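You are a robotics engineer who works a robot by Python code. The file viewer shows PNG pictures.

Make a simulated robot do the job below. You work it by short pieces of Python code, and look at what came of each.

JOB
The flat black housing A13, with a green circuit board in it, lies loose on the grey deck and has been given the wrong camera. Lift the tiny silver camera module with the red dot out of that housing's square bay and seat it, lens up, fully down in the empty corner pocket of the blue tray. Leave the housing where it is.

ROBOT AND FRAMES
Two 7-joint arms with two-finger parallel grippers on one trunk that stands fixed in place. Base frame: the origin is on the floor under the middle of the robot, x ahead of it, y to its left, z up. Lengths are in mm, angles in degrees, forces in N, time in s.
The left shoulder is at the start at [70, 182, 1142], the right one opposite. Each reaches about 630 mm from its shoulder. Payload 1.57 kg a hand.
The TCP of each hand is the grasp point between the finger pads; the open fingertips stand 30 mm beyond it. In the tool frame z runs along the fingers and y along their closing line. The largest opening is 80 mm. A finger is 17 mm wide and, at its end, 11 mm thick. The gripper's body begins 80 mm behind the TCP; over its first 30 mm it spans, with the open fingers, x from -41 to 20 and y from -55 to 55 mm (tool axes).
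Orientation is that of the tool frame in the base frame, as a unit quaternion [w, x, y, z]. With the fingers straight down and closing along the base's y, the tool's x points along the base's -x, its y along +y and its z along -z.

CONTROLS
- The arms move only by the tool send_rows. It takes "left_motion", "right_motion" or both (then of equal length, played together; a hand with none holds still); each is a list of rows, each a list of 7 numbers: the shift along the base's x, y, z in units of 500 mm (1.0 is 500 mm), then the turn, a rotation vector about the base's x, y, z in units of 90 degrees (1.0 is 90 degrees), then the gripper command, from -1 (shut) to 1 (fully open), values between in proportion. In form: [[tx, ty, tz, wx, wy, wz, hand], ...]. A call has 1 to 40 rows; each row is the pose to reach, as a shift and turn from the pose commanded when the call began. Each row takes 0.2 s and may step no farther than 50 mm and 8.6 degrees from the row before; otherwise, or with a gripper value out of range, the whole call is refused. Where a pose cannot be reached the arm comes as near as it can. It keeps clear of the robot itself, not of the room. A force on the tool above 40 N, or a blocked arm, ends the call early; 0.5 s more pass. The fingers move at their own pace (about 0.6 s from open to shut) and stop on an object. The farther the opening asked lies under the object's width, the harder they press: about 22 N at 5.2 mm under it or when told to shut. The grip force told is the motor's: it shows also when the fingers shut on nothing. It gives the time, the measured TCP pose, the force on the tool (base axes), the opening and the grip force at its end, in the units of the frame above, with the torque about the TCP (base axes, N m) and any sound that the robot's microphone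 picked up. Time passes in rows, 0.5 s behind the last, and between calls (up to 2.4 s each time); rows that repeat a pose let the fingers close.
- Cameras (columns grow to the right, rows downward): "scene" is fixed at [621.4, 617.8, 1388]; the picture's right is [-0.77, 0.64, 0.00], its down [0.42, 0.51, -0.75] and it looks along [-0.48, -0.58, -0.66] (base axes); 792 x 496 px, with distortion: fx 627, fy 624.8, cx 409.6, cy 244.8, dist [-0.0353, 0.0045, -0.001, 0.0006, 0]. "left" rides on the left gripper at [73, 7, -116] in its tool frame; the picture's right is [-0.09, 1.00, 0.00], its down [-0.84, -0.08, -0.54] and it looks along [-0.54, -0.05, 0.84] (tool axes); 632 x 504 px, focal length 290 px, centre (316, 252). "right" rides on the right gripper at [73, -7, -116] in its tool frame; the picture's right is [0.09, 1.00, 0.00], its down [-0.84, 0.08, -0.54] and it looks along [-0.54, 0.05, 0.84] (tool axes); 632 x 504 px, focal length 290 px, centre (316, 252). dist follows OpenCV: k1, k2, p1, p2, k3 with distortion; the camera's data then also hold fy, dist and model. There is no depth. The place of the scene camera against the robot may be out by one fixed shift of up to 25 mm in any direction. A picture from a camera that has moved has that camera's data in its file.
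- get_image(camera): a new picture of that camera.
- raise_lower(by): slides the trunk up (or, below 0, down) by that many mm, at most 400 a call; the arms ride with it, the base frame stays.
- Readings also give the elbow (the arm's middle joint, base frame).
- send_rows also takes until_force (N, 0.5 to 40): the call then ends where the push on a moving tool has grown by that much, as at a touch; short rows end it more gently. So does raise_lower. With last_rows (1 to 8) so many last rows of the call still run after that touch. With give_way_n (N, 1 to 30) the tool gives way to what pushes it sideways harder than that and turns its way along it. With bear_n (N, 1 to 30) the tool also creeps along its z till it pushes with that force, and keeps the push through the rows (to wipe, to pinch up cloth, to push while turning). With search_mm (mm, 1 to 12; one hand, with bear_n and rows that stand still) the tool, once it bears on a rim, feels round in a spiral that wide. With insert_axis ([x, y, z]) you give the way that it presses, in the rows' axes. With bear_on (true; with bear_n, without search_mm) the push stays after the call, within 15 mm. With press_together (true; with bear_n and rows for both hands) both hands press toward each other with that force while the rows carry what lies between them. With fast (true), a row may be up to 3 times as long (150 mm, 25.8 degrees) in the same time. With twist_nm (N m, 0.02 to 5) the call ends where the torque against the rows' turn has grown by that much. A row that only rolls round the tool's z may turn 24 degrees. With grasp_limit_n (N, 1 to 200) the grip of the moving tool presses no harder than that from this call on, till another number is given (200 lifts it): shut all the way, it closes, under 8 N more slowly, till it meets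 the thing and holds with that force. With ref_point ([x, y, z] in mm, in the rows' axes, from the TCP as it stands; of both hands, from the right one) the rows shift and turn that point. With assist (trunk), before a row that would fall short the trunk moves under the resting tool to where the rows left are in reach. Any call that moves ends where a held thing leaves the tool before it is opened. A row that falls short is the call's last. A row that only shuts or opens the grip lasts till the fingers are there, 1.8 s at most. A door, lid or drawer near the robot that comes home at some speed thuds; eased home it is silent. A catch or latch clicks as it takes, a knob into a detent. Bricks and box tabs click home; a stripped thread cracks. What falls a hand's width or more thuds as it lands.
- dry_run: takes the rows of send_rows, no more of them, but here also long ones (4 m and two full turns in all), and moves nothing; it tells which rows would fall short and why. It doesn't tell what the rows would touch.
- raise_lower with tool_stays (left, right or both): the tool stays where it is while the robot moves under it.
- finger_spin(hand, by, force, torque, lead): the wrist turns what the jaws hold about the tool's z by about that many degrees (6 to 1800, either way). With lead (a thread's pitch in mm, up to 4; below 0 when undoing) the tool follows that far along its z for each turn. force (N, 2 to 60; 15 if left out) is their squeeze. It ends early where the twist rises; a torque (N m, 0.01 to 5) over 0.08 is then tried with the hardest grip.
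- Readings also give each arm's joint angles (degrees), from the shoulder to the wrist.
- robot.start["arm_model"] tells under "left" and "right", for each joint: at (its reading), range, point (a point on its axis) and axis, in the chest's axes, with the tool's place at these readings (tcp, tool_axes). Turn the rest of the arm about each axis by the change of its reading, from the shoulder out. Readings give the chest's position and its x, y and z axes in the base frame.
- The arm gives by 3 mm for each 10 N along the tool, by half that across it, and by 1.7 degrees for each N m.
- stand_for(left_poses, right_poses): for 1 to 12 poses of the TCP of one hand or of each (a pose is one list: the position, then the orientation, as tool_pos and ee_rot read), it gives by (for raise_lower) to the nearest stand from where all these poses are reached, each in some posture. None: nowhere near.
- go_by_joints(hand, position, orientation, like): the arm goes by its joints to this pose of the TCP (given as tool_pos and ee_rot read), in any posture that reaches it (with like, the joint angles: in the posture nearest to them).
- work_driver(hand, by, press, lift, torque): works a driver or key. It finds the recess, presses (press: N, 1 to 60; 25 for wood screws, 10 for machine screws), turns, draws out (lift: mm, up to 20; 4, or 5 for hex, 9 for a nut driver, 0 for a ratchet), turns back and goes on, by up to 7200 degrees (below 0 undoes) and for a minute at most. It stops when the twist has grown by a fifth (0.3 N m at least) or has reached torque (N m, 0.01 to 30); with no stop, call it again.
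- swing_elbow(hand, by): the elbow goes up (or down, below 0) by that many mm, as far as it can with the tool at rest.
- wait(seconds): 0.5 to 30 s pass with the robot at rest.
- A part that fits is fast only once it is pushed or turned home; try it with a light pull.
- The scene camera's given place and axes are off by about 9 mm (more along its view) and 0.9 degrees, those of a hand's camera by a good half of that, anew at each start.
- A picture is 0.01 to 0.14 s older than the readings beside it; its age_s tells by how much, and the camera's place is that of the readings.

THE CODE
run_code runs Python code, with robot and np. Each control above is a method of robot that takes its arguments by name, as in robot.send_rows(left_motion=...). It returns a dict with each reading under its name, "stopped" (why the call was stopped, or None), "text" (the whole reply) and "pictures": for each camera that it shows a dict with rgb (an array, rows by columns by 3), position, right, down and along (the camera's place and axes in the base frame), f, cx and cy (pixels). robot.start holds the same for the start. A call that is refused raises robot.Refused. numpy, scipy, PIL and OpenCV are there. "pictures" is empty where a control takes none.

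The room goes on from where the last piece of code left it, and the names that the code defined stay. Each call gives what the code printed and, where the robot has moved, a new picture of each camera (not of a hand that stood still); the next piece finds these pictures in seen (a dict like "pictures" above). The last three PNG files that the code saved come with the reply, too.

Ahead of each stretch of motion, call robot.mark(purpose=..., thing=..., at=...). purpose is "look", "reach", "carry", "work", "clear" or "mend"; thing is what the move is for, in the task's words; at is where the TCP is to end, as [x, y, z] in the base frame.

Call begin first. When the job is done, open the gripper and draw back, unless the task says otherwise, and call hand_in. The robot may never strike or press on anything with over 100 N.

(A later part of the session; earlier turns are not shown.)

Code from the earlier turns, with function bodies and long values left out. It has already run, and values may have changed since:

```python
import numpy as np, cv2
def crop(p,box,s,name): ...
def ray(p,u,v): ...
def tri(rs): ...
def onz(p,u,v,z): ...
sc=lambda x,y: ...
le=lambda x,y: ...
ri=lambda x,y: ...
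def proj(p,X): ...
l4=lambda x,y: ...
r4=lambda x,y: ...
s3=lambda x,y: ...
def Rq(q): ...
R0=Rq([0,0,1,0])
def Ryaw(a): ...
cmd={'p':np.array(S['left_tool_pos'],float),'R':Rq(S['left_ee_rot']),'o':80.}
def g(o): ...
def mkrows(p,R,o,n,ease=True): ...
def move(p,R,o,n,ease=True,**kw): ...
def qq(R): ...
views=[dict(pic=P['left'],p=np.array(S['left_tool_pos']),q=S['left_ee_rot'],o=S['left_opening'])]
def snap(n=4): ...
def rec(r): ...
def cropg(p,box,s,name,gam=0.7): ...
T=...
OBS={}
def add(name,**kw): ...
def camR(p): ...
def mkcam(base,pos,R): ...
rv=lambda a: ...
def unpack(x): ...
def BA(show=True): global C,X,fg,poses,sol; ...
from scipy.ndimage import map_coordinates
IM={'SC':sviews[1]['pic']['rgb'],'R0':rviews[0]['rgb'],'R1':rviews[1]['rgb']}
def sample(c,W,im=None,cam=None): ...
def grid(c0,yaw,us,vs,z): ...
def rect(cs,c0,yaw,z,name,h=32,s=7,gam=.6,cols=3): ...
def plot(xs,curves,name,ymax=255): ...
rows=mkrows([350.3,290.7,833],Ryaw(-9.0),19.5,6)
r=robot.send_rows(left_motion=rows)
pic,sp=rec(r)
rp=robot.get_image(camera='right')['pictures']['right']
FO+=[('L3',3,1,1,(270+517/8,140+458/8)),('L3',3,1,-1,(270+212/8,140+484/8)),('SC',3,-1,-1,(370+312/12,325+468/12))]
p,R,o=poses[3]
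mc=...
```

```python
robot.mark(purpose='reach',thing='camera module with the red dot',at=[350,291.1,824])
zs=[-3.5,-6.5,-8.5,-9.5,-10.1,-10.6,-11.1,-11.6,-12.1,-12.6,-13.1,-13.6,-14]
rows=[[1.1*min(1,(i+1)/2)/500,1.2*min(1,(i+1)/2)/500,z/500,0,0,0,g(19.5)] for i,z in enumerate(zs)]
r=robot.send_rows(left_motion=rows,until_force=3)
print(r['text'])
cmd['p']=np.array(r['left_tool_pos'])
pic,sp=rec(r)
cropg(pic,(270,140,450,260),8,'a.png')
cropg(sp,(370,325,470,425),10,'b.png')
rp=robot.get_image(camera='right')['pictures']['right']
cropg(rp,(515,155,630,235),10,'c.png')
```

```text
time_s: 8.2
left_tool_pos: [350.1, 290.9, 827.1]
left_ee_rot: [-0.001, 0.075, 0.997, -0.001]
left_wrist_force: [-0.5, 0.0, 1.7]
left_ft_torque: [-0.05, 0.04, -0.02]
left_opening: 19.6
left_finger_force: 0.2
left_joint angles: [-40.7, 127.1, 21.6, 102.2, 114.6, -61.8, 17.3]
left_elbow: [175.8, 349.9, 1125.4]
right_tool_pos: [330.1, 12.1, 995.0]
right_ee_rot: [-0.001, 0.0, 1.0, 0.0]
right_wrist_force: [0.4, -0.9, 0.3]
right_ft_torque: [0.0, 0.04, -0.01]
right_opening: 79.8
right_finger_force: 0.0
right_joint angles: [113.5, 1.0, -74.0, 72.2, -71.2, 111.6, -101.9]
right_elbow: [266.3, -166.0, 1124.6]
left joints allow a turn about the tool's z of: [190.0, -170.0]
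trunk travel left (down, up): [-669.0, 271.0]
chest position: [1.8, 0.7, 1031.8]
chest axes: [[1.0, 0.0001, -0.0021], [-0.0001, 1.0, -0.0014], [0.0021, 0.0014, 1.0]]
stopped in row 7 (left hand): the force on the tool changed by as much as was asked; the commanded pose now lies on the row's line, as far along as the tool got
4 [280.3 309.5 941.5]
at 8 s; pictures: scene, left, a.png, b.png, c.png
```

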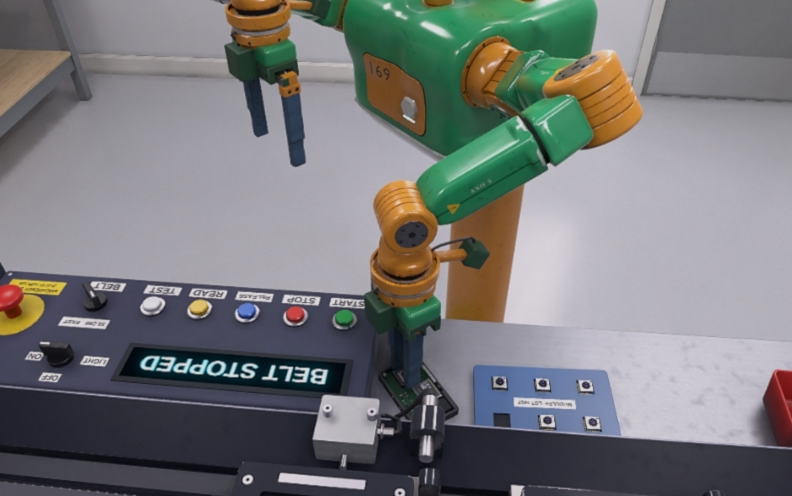

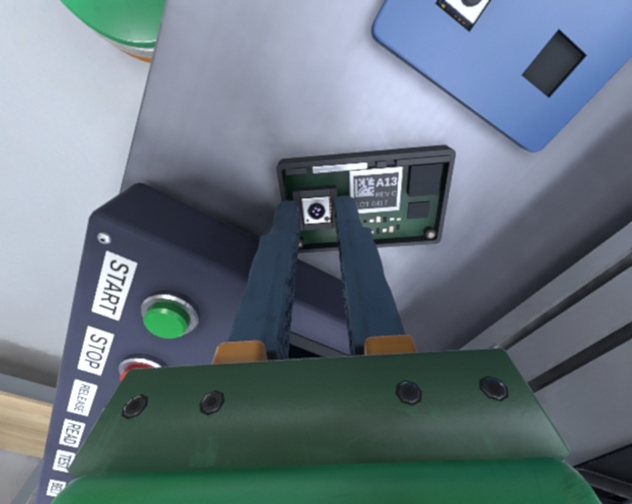

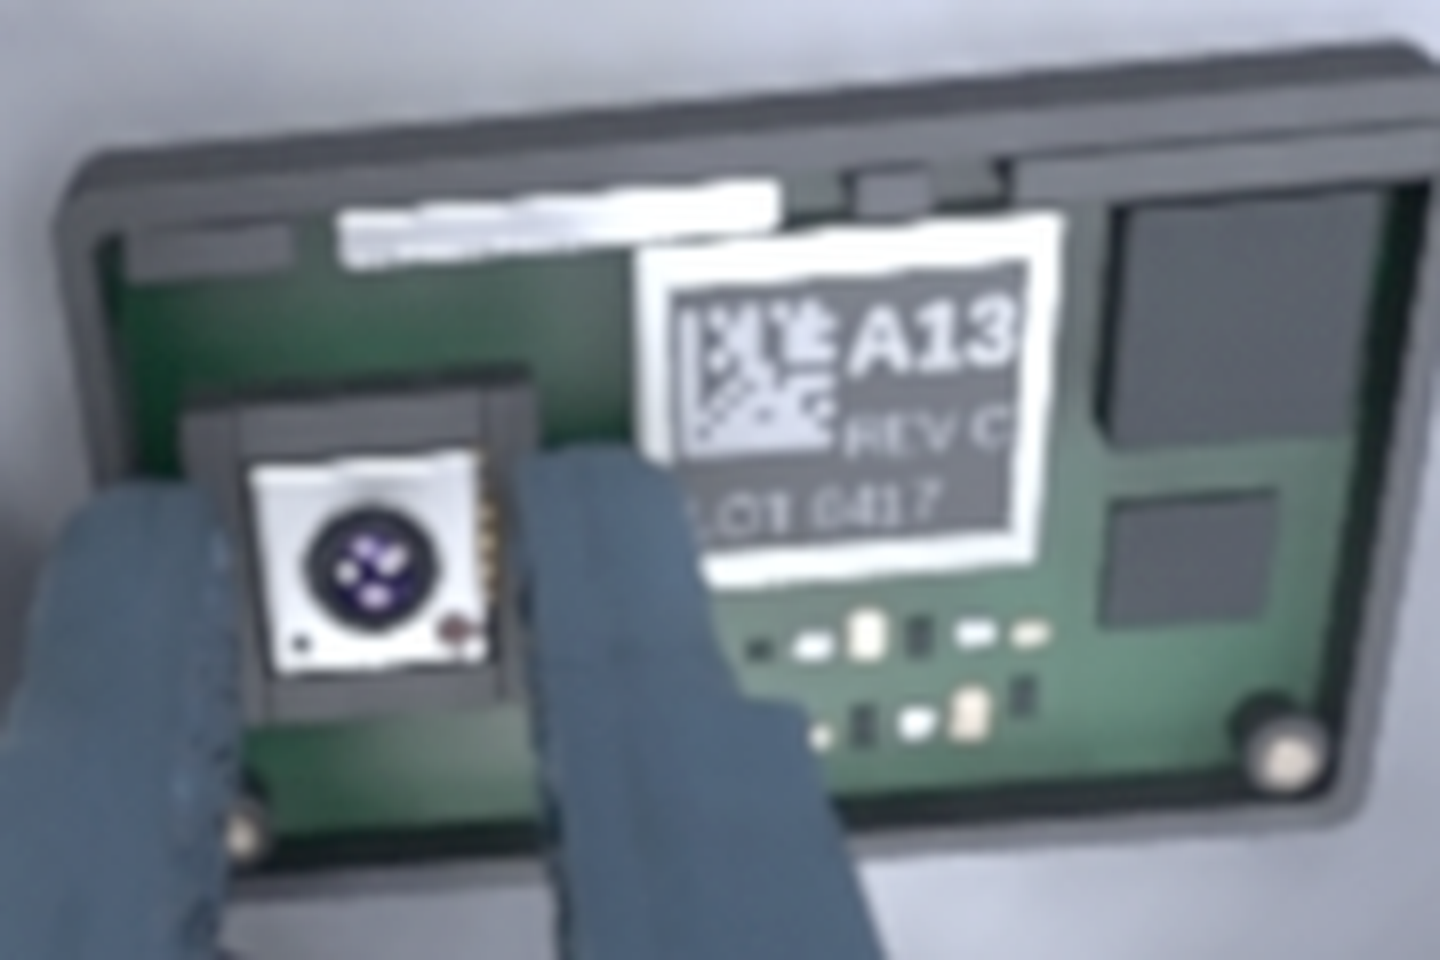

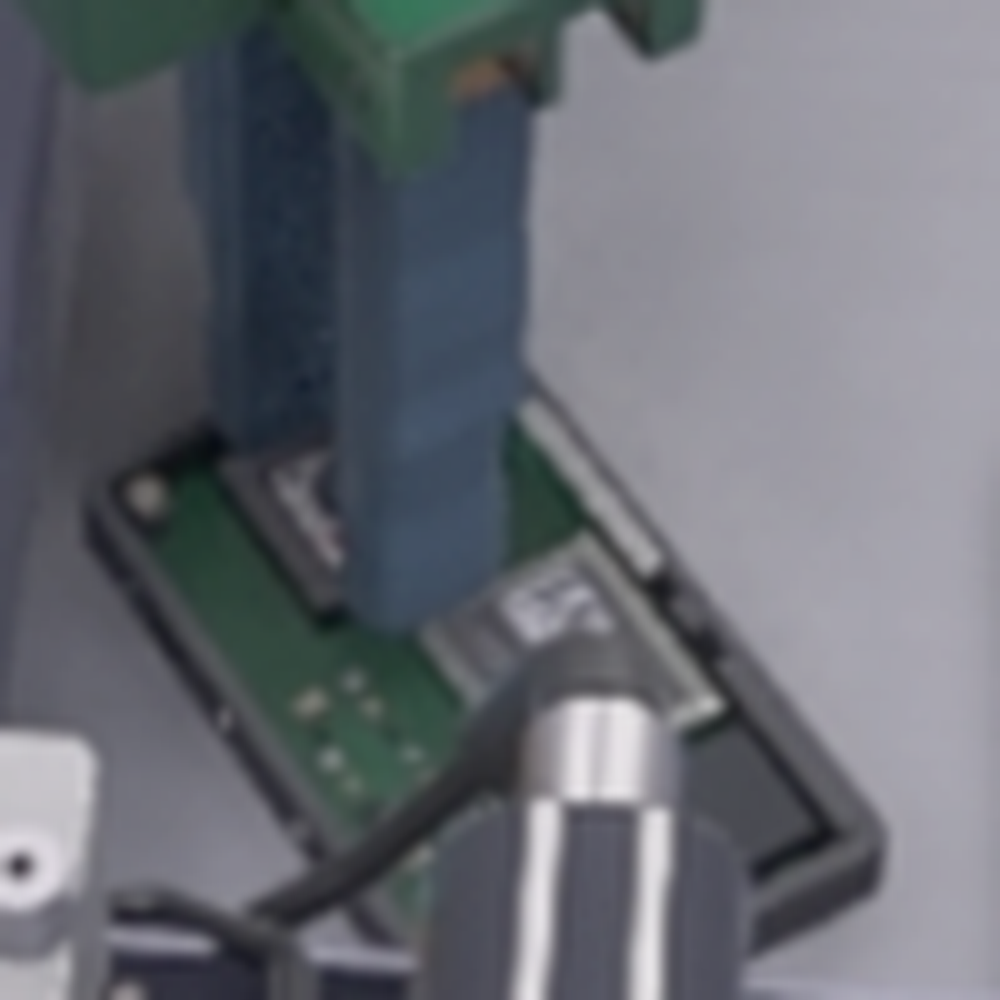

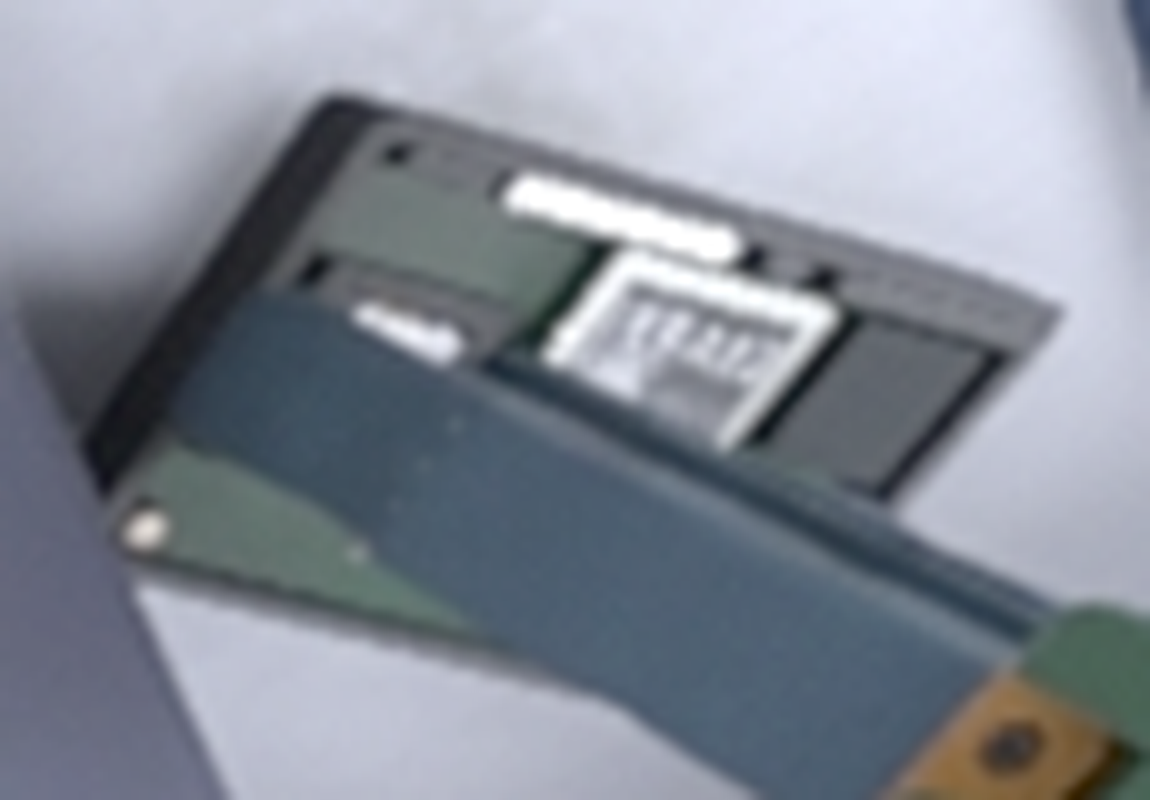

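```python
T['L4h']=('L4',270,140,8); T['L4']=('L4',0,0,1); IM['L4']=views[4]['pic']['rgb']
for k,u in dict(lens=(372,568),red=(455,630),sdot=(300,643),screw2=(1288,760),bayTL=(181,414),bayTR=(536,384),shTL=(635,251),shTR=(1064,211),modBL=(276,675),modBR=(489,658)).items(): add(k,L4h=u)
def quad(im,seed,chan=lambda a:a[...,2]):
    # subpixel corners of a dark quad from rough corners
    a=chan(np.asarray(im,float)); seed=np.array(seed,float); lines=[]
    for it in range(2):
        c=seed.mean(0); lines=[]
        for i in range(4):
            A,B=seed[i],seed[(i+1)%4]; e=(B-A)/np.linalg.norm(B-A); n=np.array([e[1],-e[0]])
            if n@(A-c)<0:n=-n
            Q=[]; ts=np.arange(-3,3.01,.1)
            for s in np.linspace(.15,.85,20):
                q=A+(B-A)*s; W=q+ts[:,None]*n; v=map_coordinates(a,[W[:,1]-.5,W[:,0]-.5],order=3)
                gr=np.gradient(v); j=np.argmax(gr); Q.append(W[j])
            Q=np.array(Q); m=Q.mean(0); d=np.linalg.svd(Q-m)[2][1]; lines.append((d,d@m))
        seed=np.array([np.linalg.solve([lines[i-1][0],lines[i][0]],[lines[i-1][1],lines[i][1]]) for i in range(4)])
    return seed
q4=quad(IM['L4'],[(522,74),(558,29),(586,55),(550,97)]); print(q4)
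for k,u in zip(['p0','p1','p2','p3'],q4): add(k,L4=u)
for c in ('L2','L3'):
    q=quad(IM[c],[OBS[k][c] for k in ['p0','p1','p2','p3']]); print(q-[OBS[k][c] for k in ['p0','p1','p2','p3']])
    for k,u in zip(['p0','p1','p2','p3'],q): OBS[k][c]=u
add('psn',L4=(104,239))
BA(False)
for k in range(5): print(k,poses[k][0],views[k]['p'],(poses[k][1]*R0.inv()).as_rotvec(degrees=True))
p,R,o=poses[4]; print(sol.x[:6],fg)
for k in ('lens','sdot','red','bayTL','bayTR','bayBL','bayBR','rimBL','rimTL','shTL','shBL','screw1'): print(k,R.inv().apply(X[k]-p))
print(np.array([X[k] for k in ['p0','p1','p2','p3']]))
```

```text
[[521.4   75.1 ]
 [558.7   29.06]
 [586.73  55.24]
 [548.95  97.86]]
[[ 0.07  0.18]
 [-0.07  0.43]
 [-0.21  0.02]
 [-0.11 -0.19]]
[[ 0.36  0.16]
 [-0.28  0.59]
 [-0.33  0.05]
 [-0.32 -0.39]]
0 [ 233.08  300.57 1091.93] [ 233.1  300.3 1091.6] [-0.08  0.01  0.04]
1 [232.8  300.51 982.32] [231.9 301.6 982.2] [-0.18 -0.06  0.02]
2 [345.34 290.02 891.31] [345.5 289.4 891.1] [ 0.14 -0.05 -8.08]
3 [348.78 289.93 835.57] [349.2 290.5 835.1] [-0.1   0.29 -8.65]
4 [350.12 291.12 825.89] [350.1 290.9 827.1] [-0.15 -0.04 -8.57]
[-2.07 -0.34 -1.99  0.21 -0.7  -0.09] [-0.44  0.73 -0.04]
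lens [ 0.5  -0.07 30.06]
sdot [-4.89 -5.77 30.1 ]
red [-5.03  5.35 30.16]
bayTL [ 12.43 -12.08  31.33]
bayTR [12.42 12.02 31.19]
bayBL [-11.53 -12.2   31.29]
bayBR [-11.76  11.86  31.29]
rimBL [-27.25 -18.66  31.34]
rimTL [ 27.95 -18.46  31.26]
shTL [20.66 18.97 32.3 ]
shBL [-3.76 18.96 32.06]
screw1 [-21.04 -12.57  30.82]
[[307.67 393.97 794.25]
 [294.2  406.49 794.26]
 [306.55 419.79 794.3 ]
 [320.05 407.3  794.29]]
at 8 s; pictures: none, as the robot has not moved
```

```python
robot.mark(purpose='reach',thing='camera module with the red dot',at=[350.1,291.1,825.7])
rows=[[0,0,0,0,0,0,g(19.5)]]*2+[[0,0,0,0,0,0,-1]]*4
r=robot.send_rows(left_motion=rows,bear_n=3,grasp_limit_n=7)
print(r['text']); cmd['o']=0
pic,sp=rec(r)
cropg(pic,(270,140,450,260),8,'a.png')
cropg(sp,(370,325,470,425),10,'b.png')
```

```text
time_s: 11.2
left_tool_pos: [350.3, 291.3, 825.8]
left_ee_rot: [0.0, 0.079, 0.997, 0.0]
left_wrist_force: [-0.4, 0.4, 3.1]
left_mean force: [-0.12, 0.08, 2.55]
left_ft_torque: [0.0, 0.03, -0.03]
left_opening: 7.8
left_finger_force: 14.9
left_joint angles: [-40.6, 126.9, 21.5, 102.4, 114.4, -61.8, 16.9]
left_elbow: [173.8, 352.2, 1123.3]
right_tool_pos: [328.0, 14.0, 995.0]
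right_ee_rot: [-0.001, 0.0, 1.0, 0.0]
right_wrist_force: [0.2, -0.5, 0.5]
right_mean force: [-0.15, 0.0, 0.17]
right_ft_torque: [0.05, 0.0, 0.01]
right_opening: 79.8
right_finger_force: 0.1
right_joint angles: [113.5, 1.0, -74.0, 72.2, -71.2, 111.6, -101.9]
right_elbow: [266.3, -166.0, 1124.6]
left joints allow a turn about the tool's z of: [190.0, -170.0]
trunk travel left (down, up): [-669.0, 271.0]
chest position: [2.2, 1.5, 1032.9]
chest axes: [[1.0, -0.0001, -0.0018], [0.0001, 1.0, -0.0012], [0.0018, 0.0012, 1.0]]
5 [278.6 308.7 940.7]
at 11 s; pictures: scene, left, a.png, b.png
```

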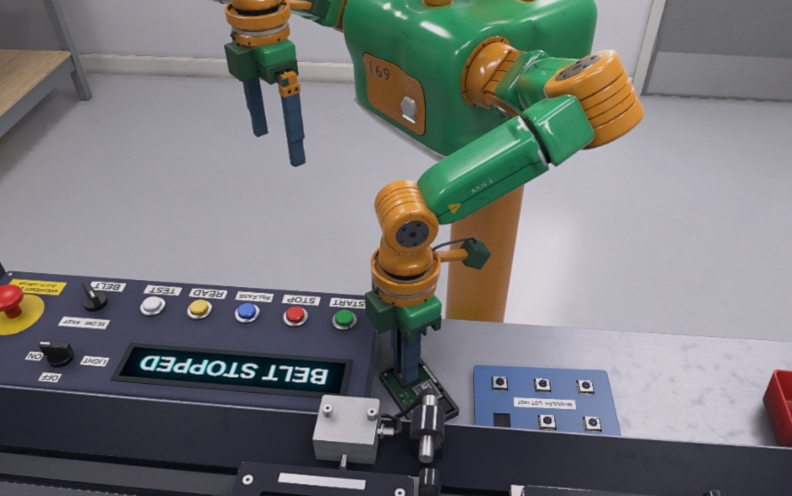

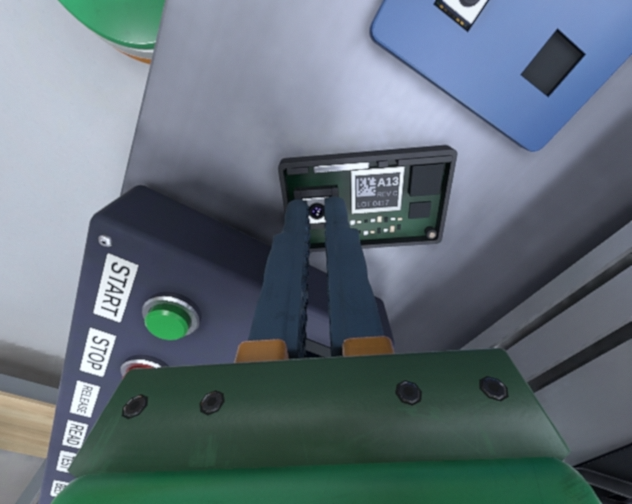

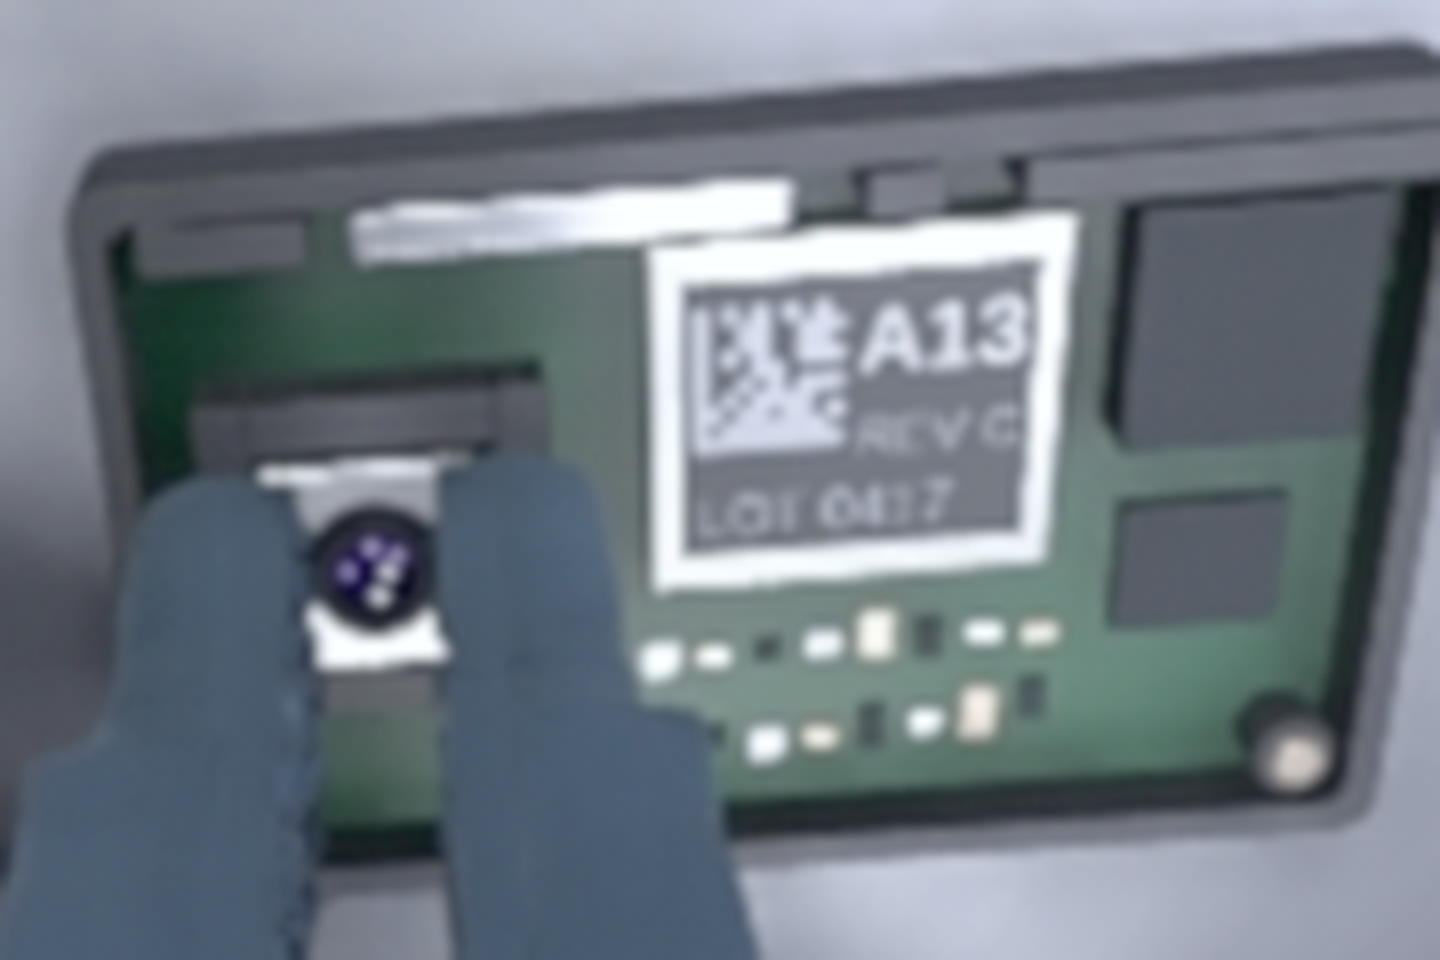

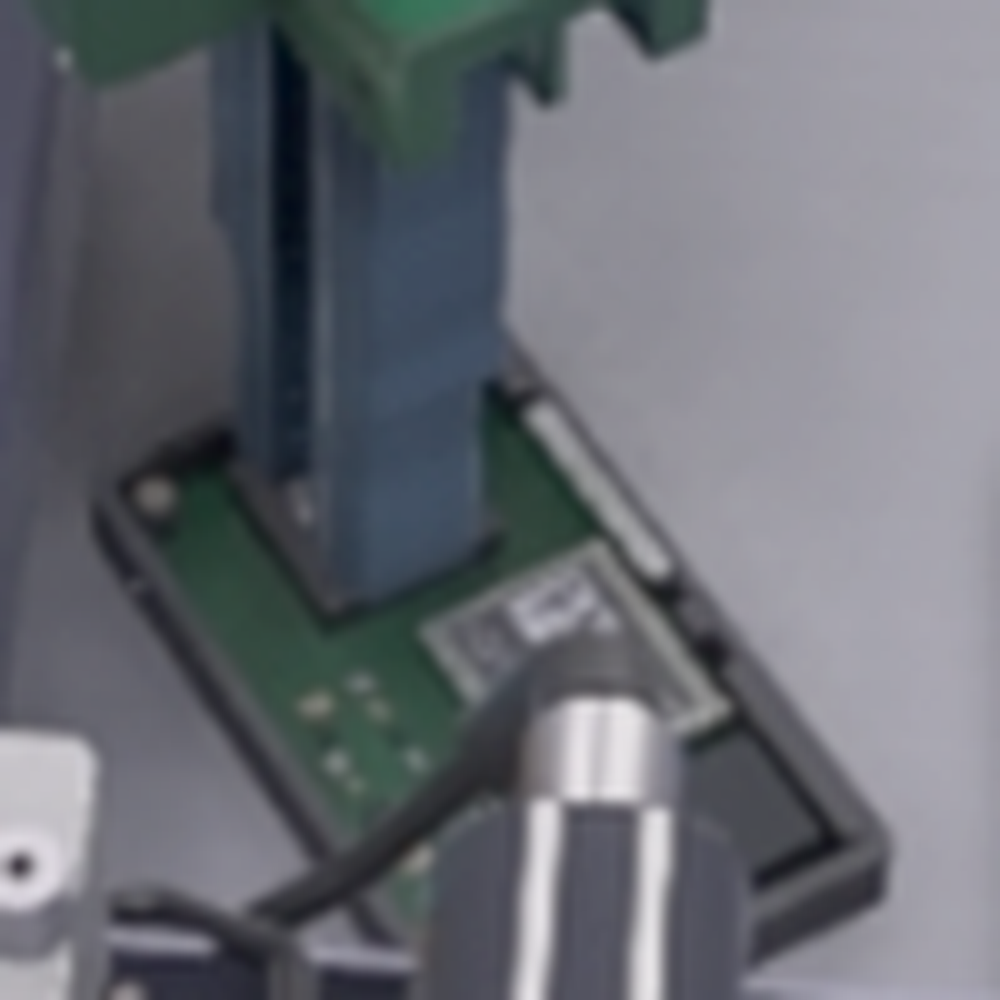

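```python
robot.mark(purpose='carry',thing='camera module with the red dot',at=[350.2,291.2,829.5])
rows=[[0,0,z/500,0,0,0,-1] for z in (.5,1.3,2.3,3.4,4.3)]
r=robot.send_rows(left_motion=rows)
print(r['text'])
pic,sp=rec(r)
cropg(pic,(270,140,450,260),8,'a.png')
cropg(sp,(370,325,470,425),10,'b.png')
rp=robot.get_image(camera='right')['pictures']['right']
cropg(rp,(515,155,630,235),10,'c.png')
```

```text
time_s: 12.6
left_tool_pos: [349.7, 290.3, 829.6]
left_ee_rot: [-0.001, 0.079, 0.997, -0.001]
left_wrist_force: [0.0, 0.2, 0.6]
left_ft_torque: [-0.02, 0.01, -0.04]
left_opening: 7.8
left_finger_force: 14.6
left_joint angles: [-39.7, 126.8, 21.6, 102.6, 114.7, -62.6, 17.0]
left_elbow: [172.5, 354.6, 1124.3]
right_tool_pos: [329.5, 12.9, 996.1]
right_ee_rot: [-0.001, 0.0, 1.0, 0.0]
right_wrist_force: [0.7, -0.3, -0.9]
right_ft_torque: [0.01, -0.01, -0.04]
right_opening: 79.8
right_finger_force: 0.2
right_joint angles: [113.5, 1.1, -74.0, 72.3, -71.1, 111.6, -101.8]
right_elbow: [268.9, -162.1, 1126.0]
left joints allow a turn about the tool's z of: [190.0, -170.0]
trunk travel left (down, up): [-669.0, 271.0]
chest position: [3.2, 2.6, 1031.6]
chest axes: [[1.0, 0.0, -0.0026], [0.0, 1.0, -0.0016], [0.0026, 0.0016, 1.0]]
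6 [280.3 308.5 944.8]
at 13 s; pictures: scene, left, a.png, b.png, c.png
```

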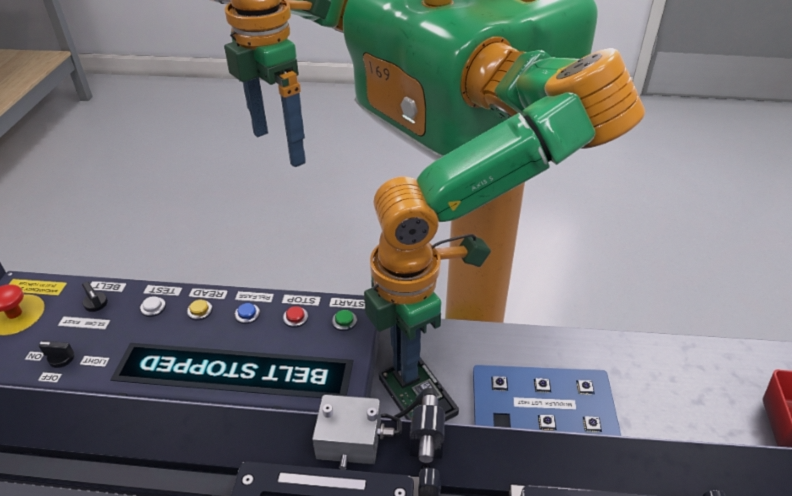

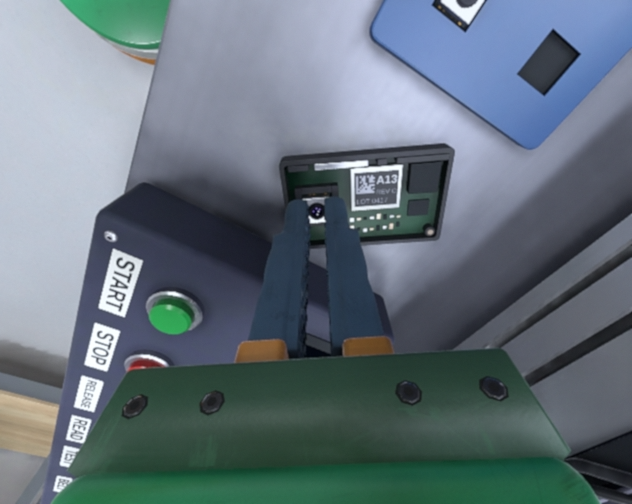

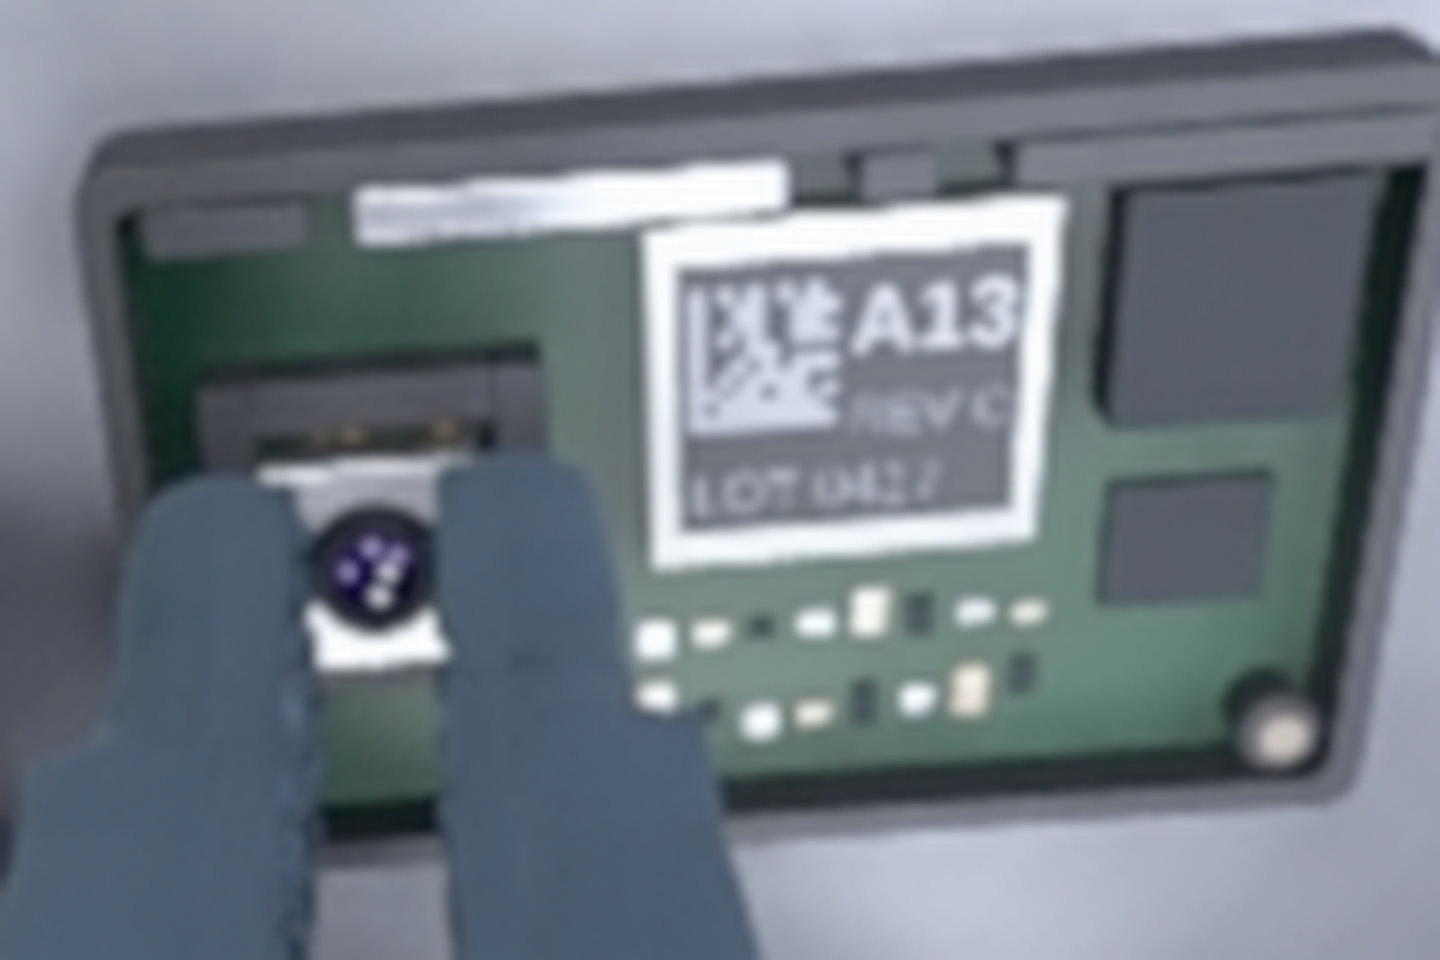

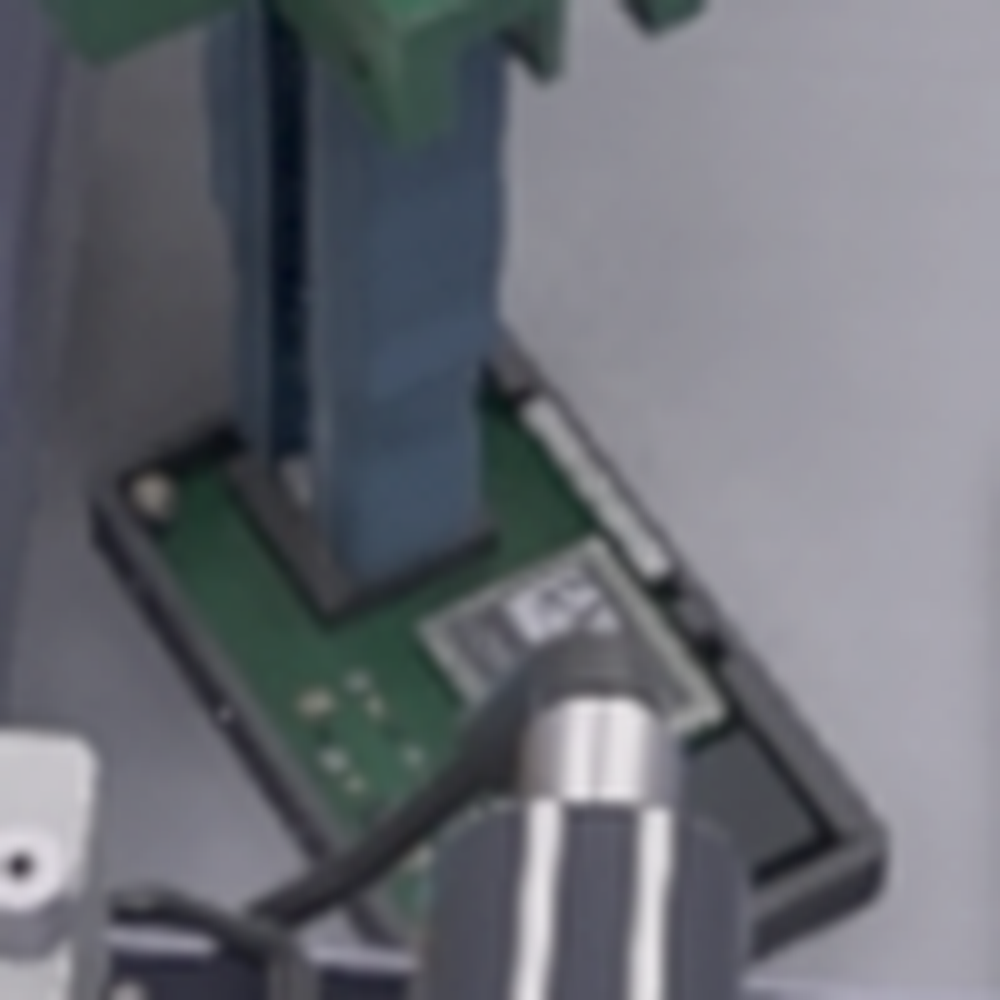

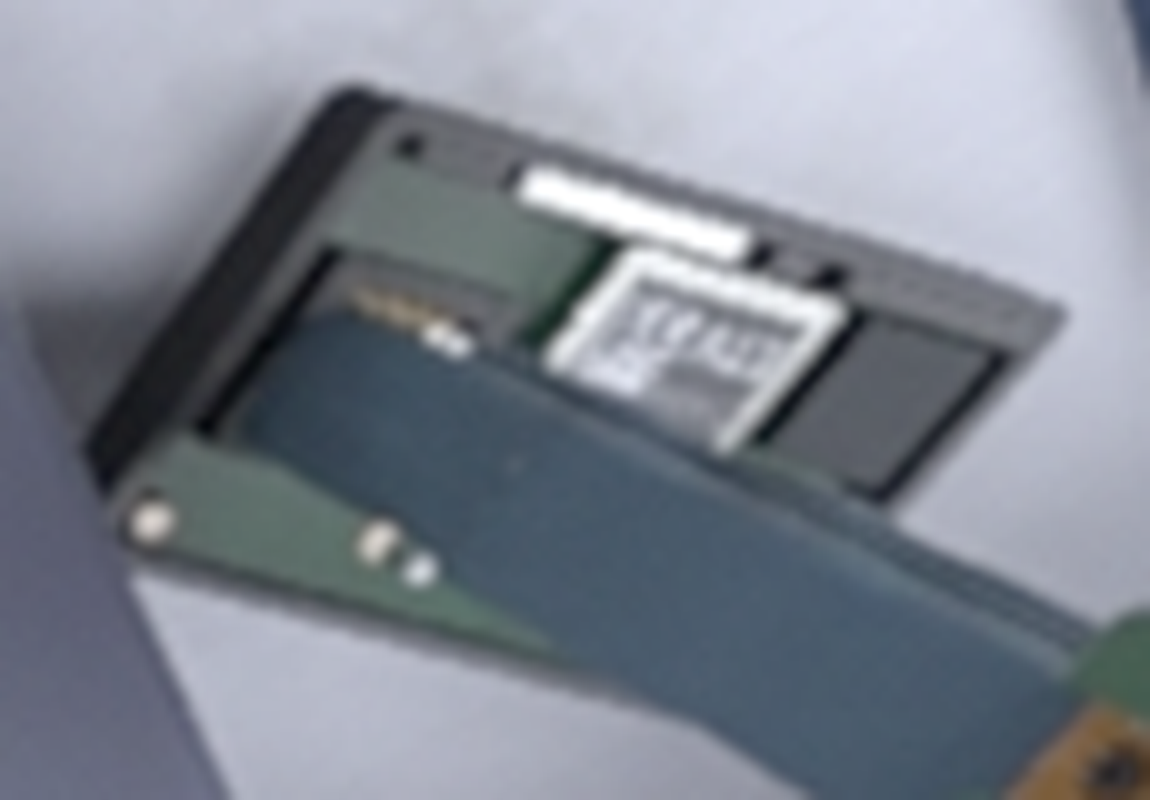

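```python
a=views[5]['pic']['rgb'].astype(np.float32).mean(2); b=views[6]['pic']['rgb'].astype(np.float32).mean(2)
def slip(a,b):
    w=np.array([[1,0,310],[0,1,199]],np.float32)
    cc,w=cv2.findTransformECC(a[199:223,310:324].copy(),b,w,cv2.MOTION_TRANSLATION,(3,100,1e-6),None,1); return cc,w[:,2]-[310,199]
print(slip(a,b))
nn=np.array([np.cos(np.radians(47.1)),np.sin(np.radians(47.1)),0])
for z in (880,890,900,910,920):
    print(z,onz(C['SC'],465+600/8,355+595/8,z)@nn,onz(C['L0'],*l4(1100,270),z)@nn,onz(C['L0'],*l4(1100,222),z)@nn)
pc=np.mean([X[k] for k in ['p0','p1','p2','p3']],0); print('pocket',pc,pc@nn)
print('cable',tri([ray(C['SC'],*s3(565,328)),ray(C['L0'],*l4(735,552))]))
def carry_rows(dp,dyaw):
    rows=[]
    for z in (1.5,4,7): rows.append([0,0,z/500,0,0,0,-1])
    n=12
    for i in range(1,n+1):
        s=(1-np.cos(np.pi*i/n))/2; z=[9.5,11,12,12,12,12,12,11.5,11,10,9,8.3][i-1]
        rows.append([dp[0]*s/500,dp[1]*s/500,z/500,0,0,dyaw*s/90,-1])
    return [[float(x) for x in w] for w in rows]
dp=pc[:2]+0.4*nn[:2]-[350.1,291.1]; print(dp)
rows=carry_rows(dp,55.9)
print(robot.dry_run(left_motion=rows)['text'])
```

```text
(0.9991519660855066, array([-0.01, -0.02]))
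880 571.5496829576443 614.354249201252 599.9059303067831
890 577.9484808266959 605.9066462514672 591.8956080997723
900 584.3472786957475 597.4590433016826 583.8852858927615
910 590.746076564799 589.0114403518979 575.8749636857507
920 597.1448744338505 580.5638374021133 567.8646414787399
pocket [307.12 406.89 794.28] 507.12442639308495
cable (array([409.35, 394.93, 930.8 ]), [0.7, 0.7])
[-42.71 116.08]
every row is in reach
at 13 s; pictures: scene
```

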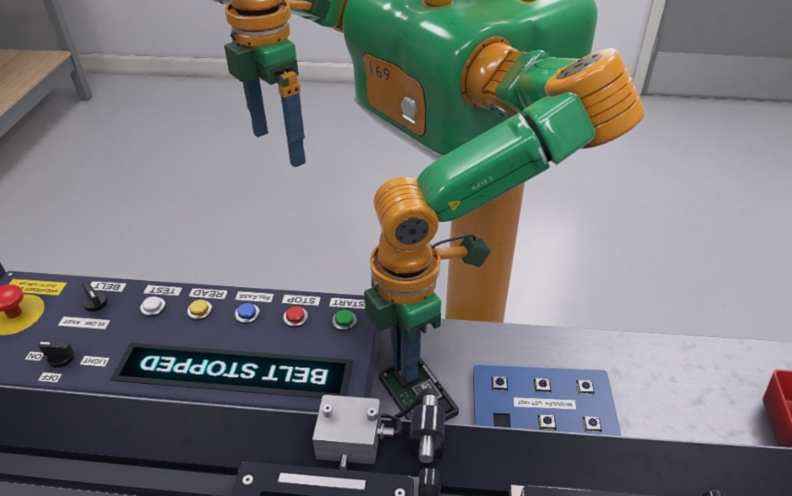

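```python
robot.mark(purpose='carry',thing='camera module with the red dot',at=[307.4,407.2,838])
r=robot.send_rows(left_motion=rows)
print(r['text'])
pic,sp=rec(r)
print(slip(a,pic['rgb'].astype(np.float32).mean(2)))
cropg(pic,(270,165,365,245),14,'a.png')
cropg(sp,(370,335,560,445),7,'b.png')
cropg(pic,(150,60,600,300),3,'c.png',1)
```

```text
time_s: 15.9
left_tool_pos: [307.2, 406.8, 837.4]
left_ee_rot: [-0.001, -0.399, 0.917, 0.0]
left_wrist_force: [-0.2, -0.3, 0.3]
left_ft_torque: [-0.03, -0.02, 0.01]
left_opening: 7.8
left_finger_force: 14.0
left_joint angles: [-14.3, 111.4, -3.2, 91.5, 111.2, -72.3, 47.3]
left_elbow: [110.9, 386.4, 1100.7]
right_tool_pos: [329.7, 12.9, 996.0]
right_ee_rot: [-0.001, 0.0, 1.0, 0.0]
right_wrist_force: [-0.2, 0.5, -0.6]
right_ft_torque: [0.0, -0.01, 0.03]
right_opening: 79.8
right_finger_force: 0.1
right_joint angles: [113.5, 1.2, -74.0, 72.3, -71.2, 111.6, -101.9]
right_elbow: [268.9, -162.1, 1126.0]
left joints allow a turn about the tool's z of: [220.0, -150.0]
trunk travel left (down, up): [-669.0, 271.0]
chest position: [3.0, 3.0, 1031.6]
chest axes: [[1.0, 0.0, -0.0024], [0.0, 1.0, -0.0021], [0.0024, 0.0021, 1.0]]
7 [254.2 359.1 953.2]
(0.9095832154255516, array([-0.15, -0.04]))
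at 16 s; pictures: scene, left, a.png, b.png, c.png
```

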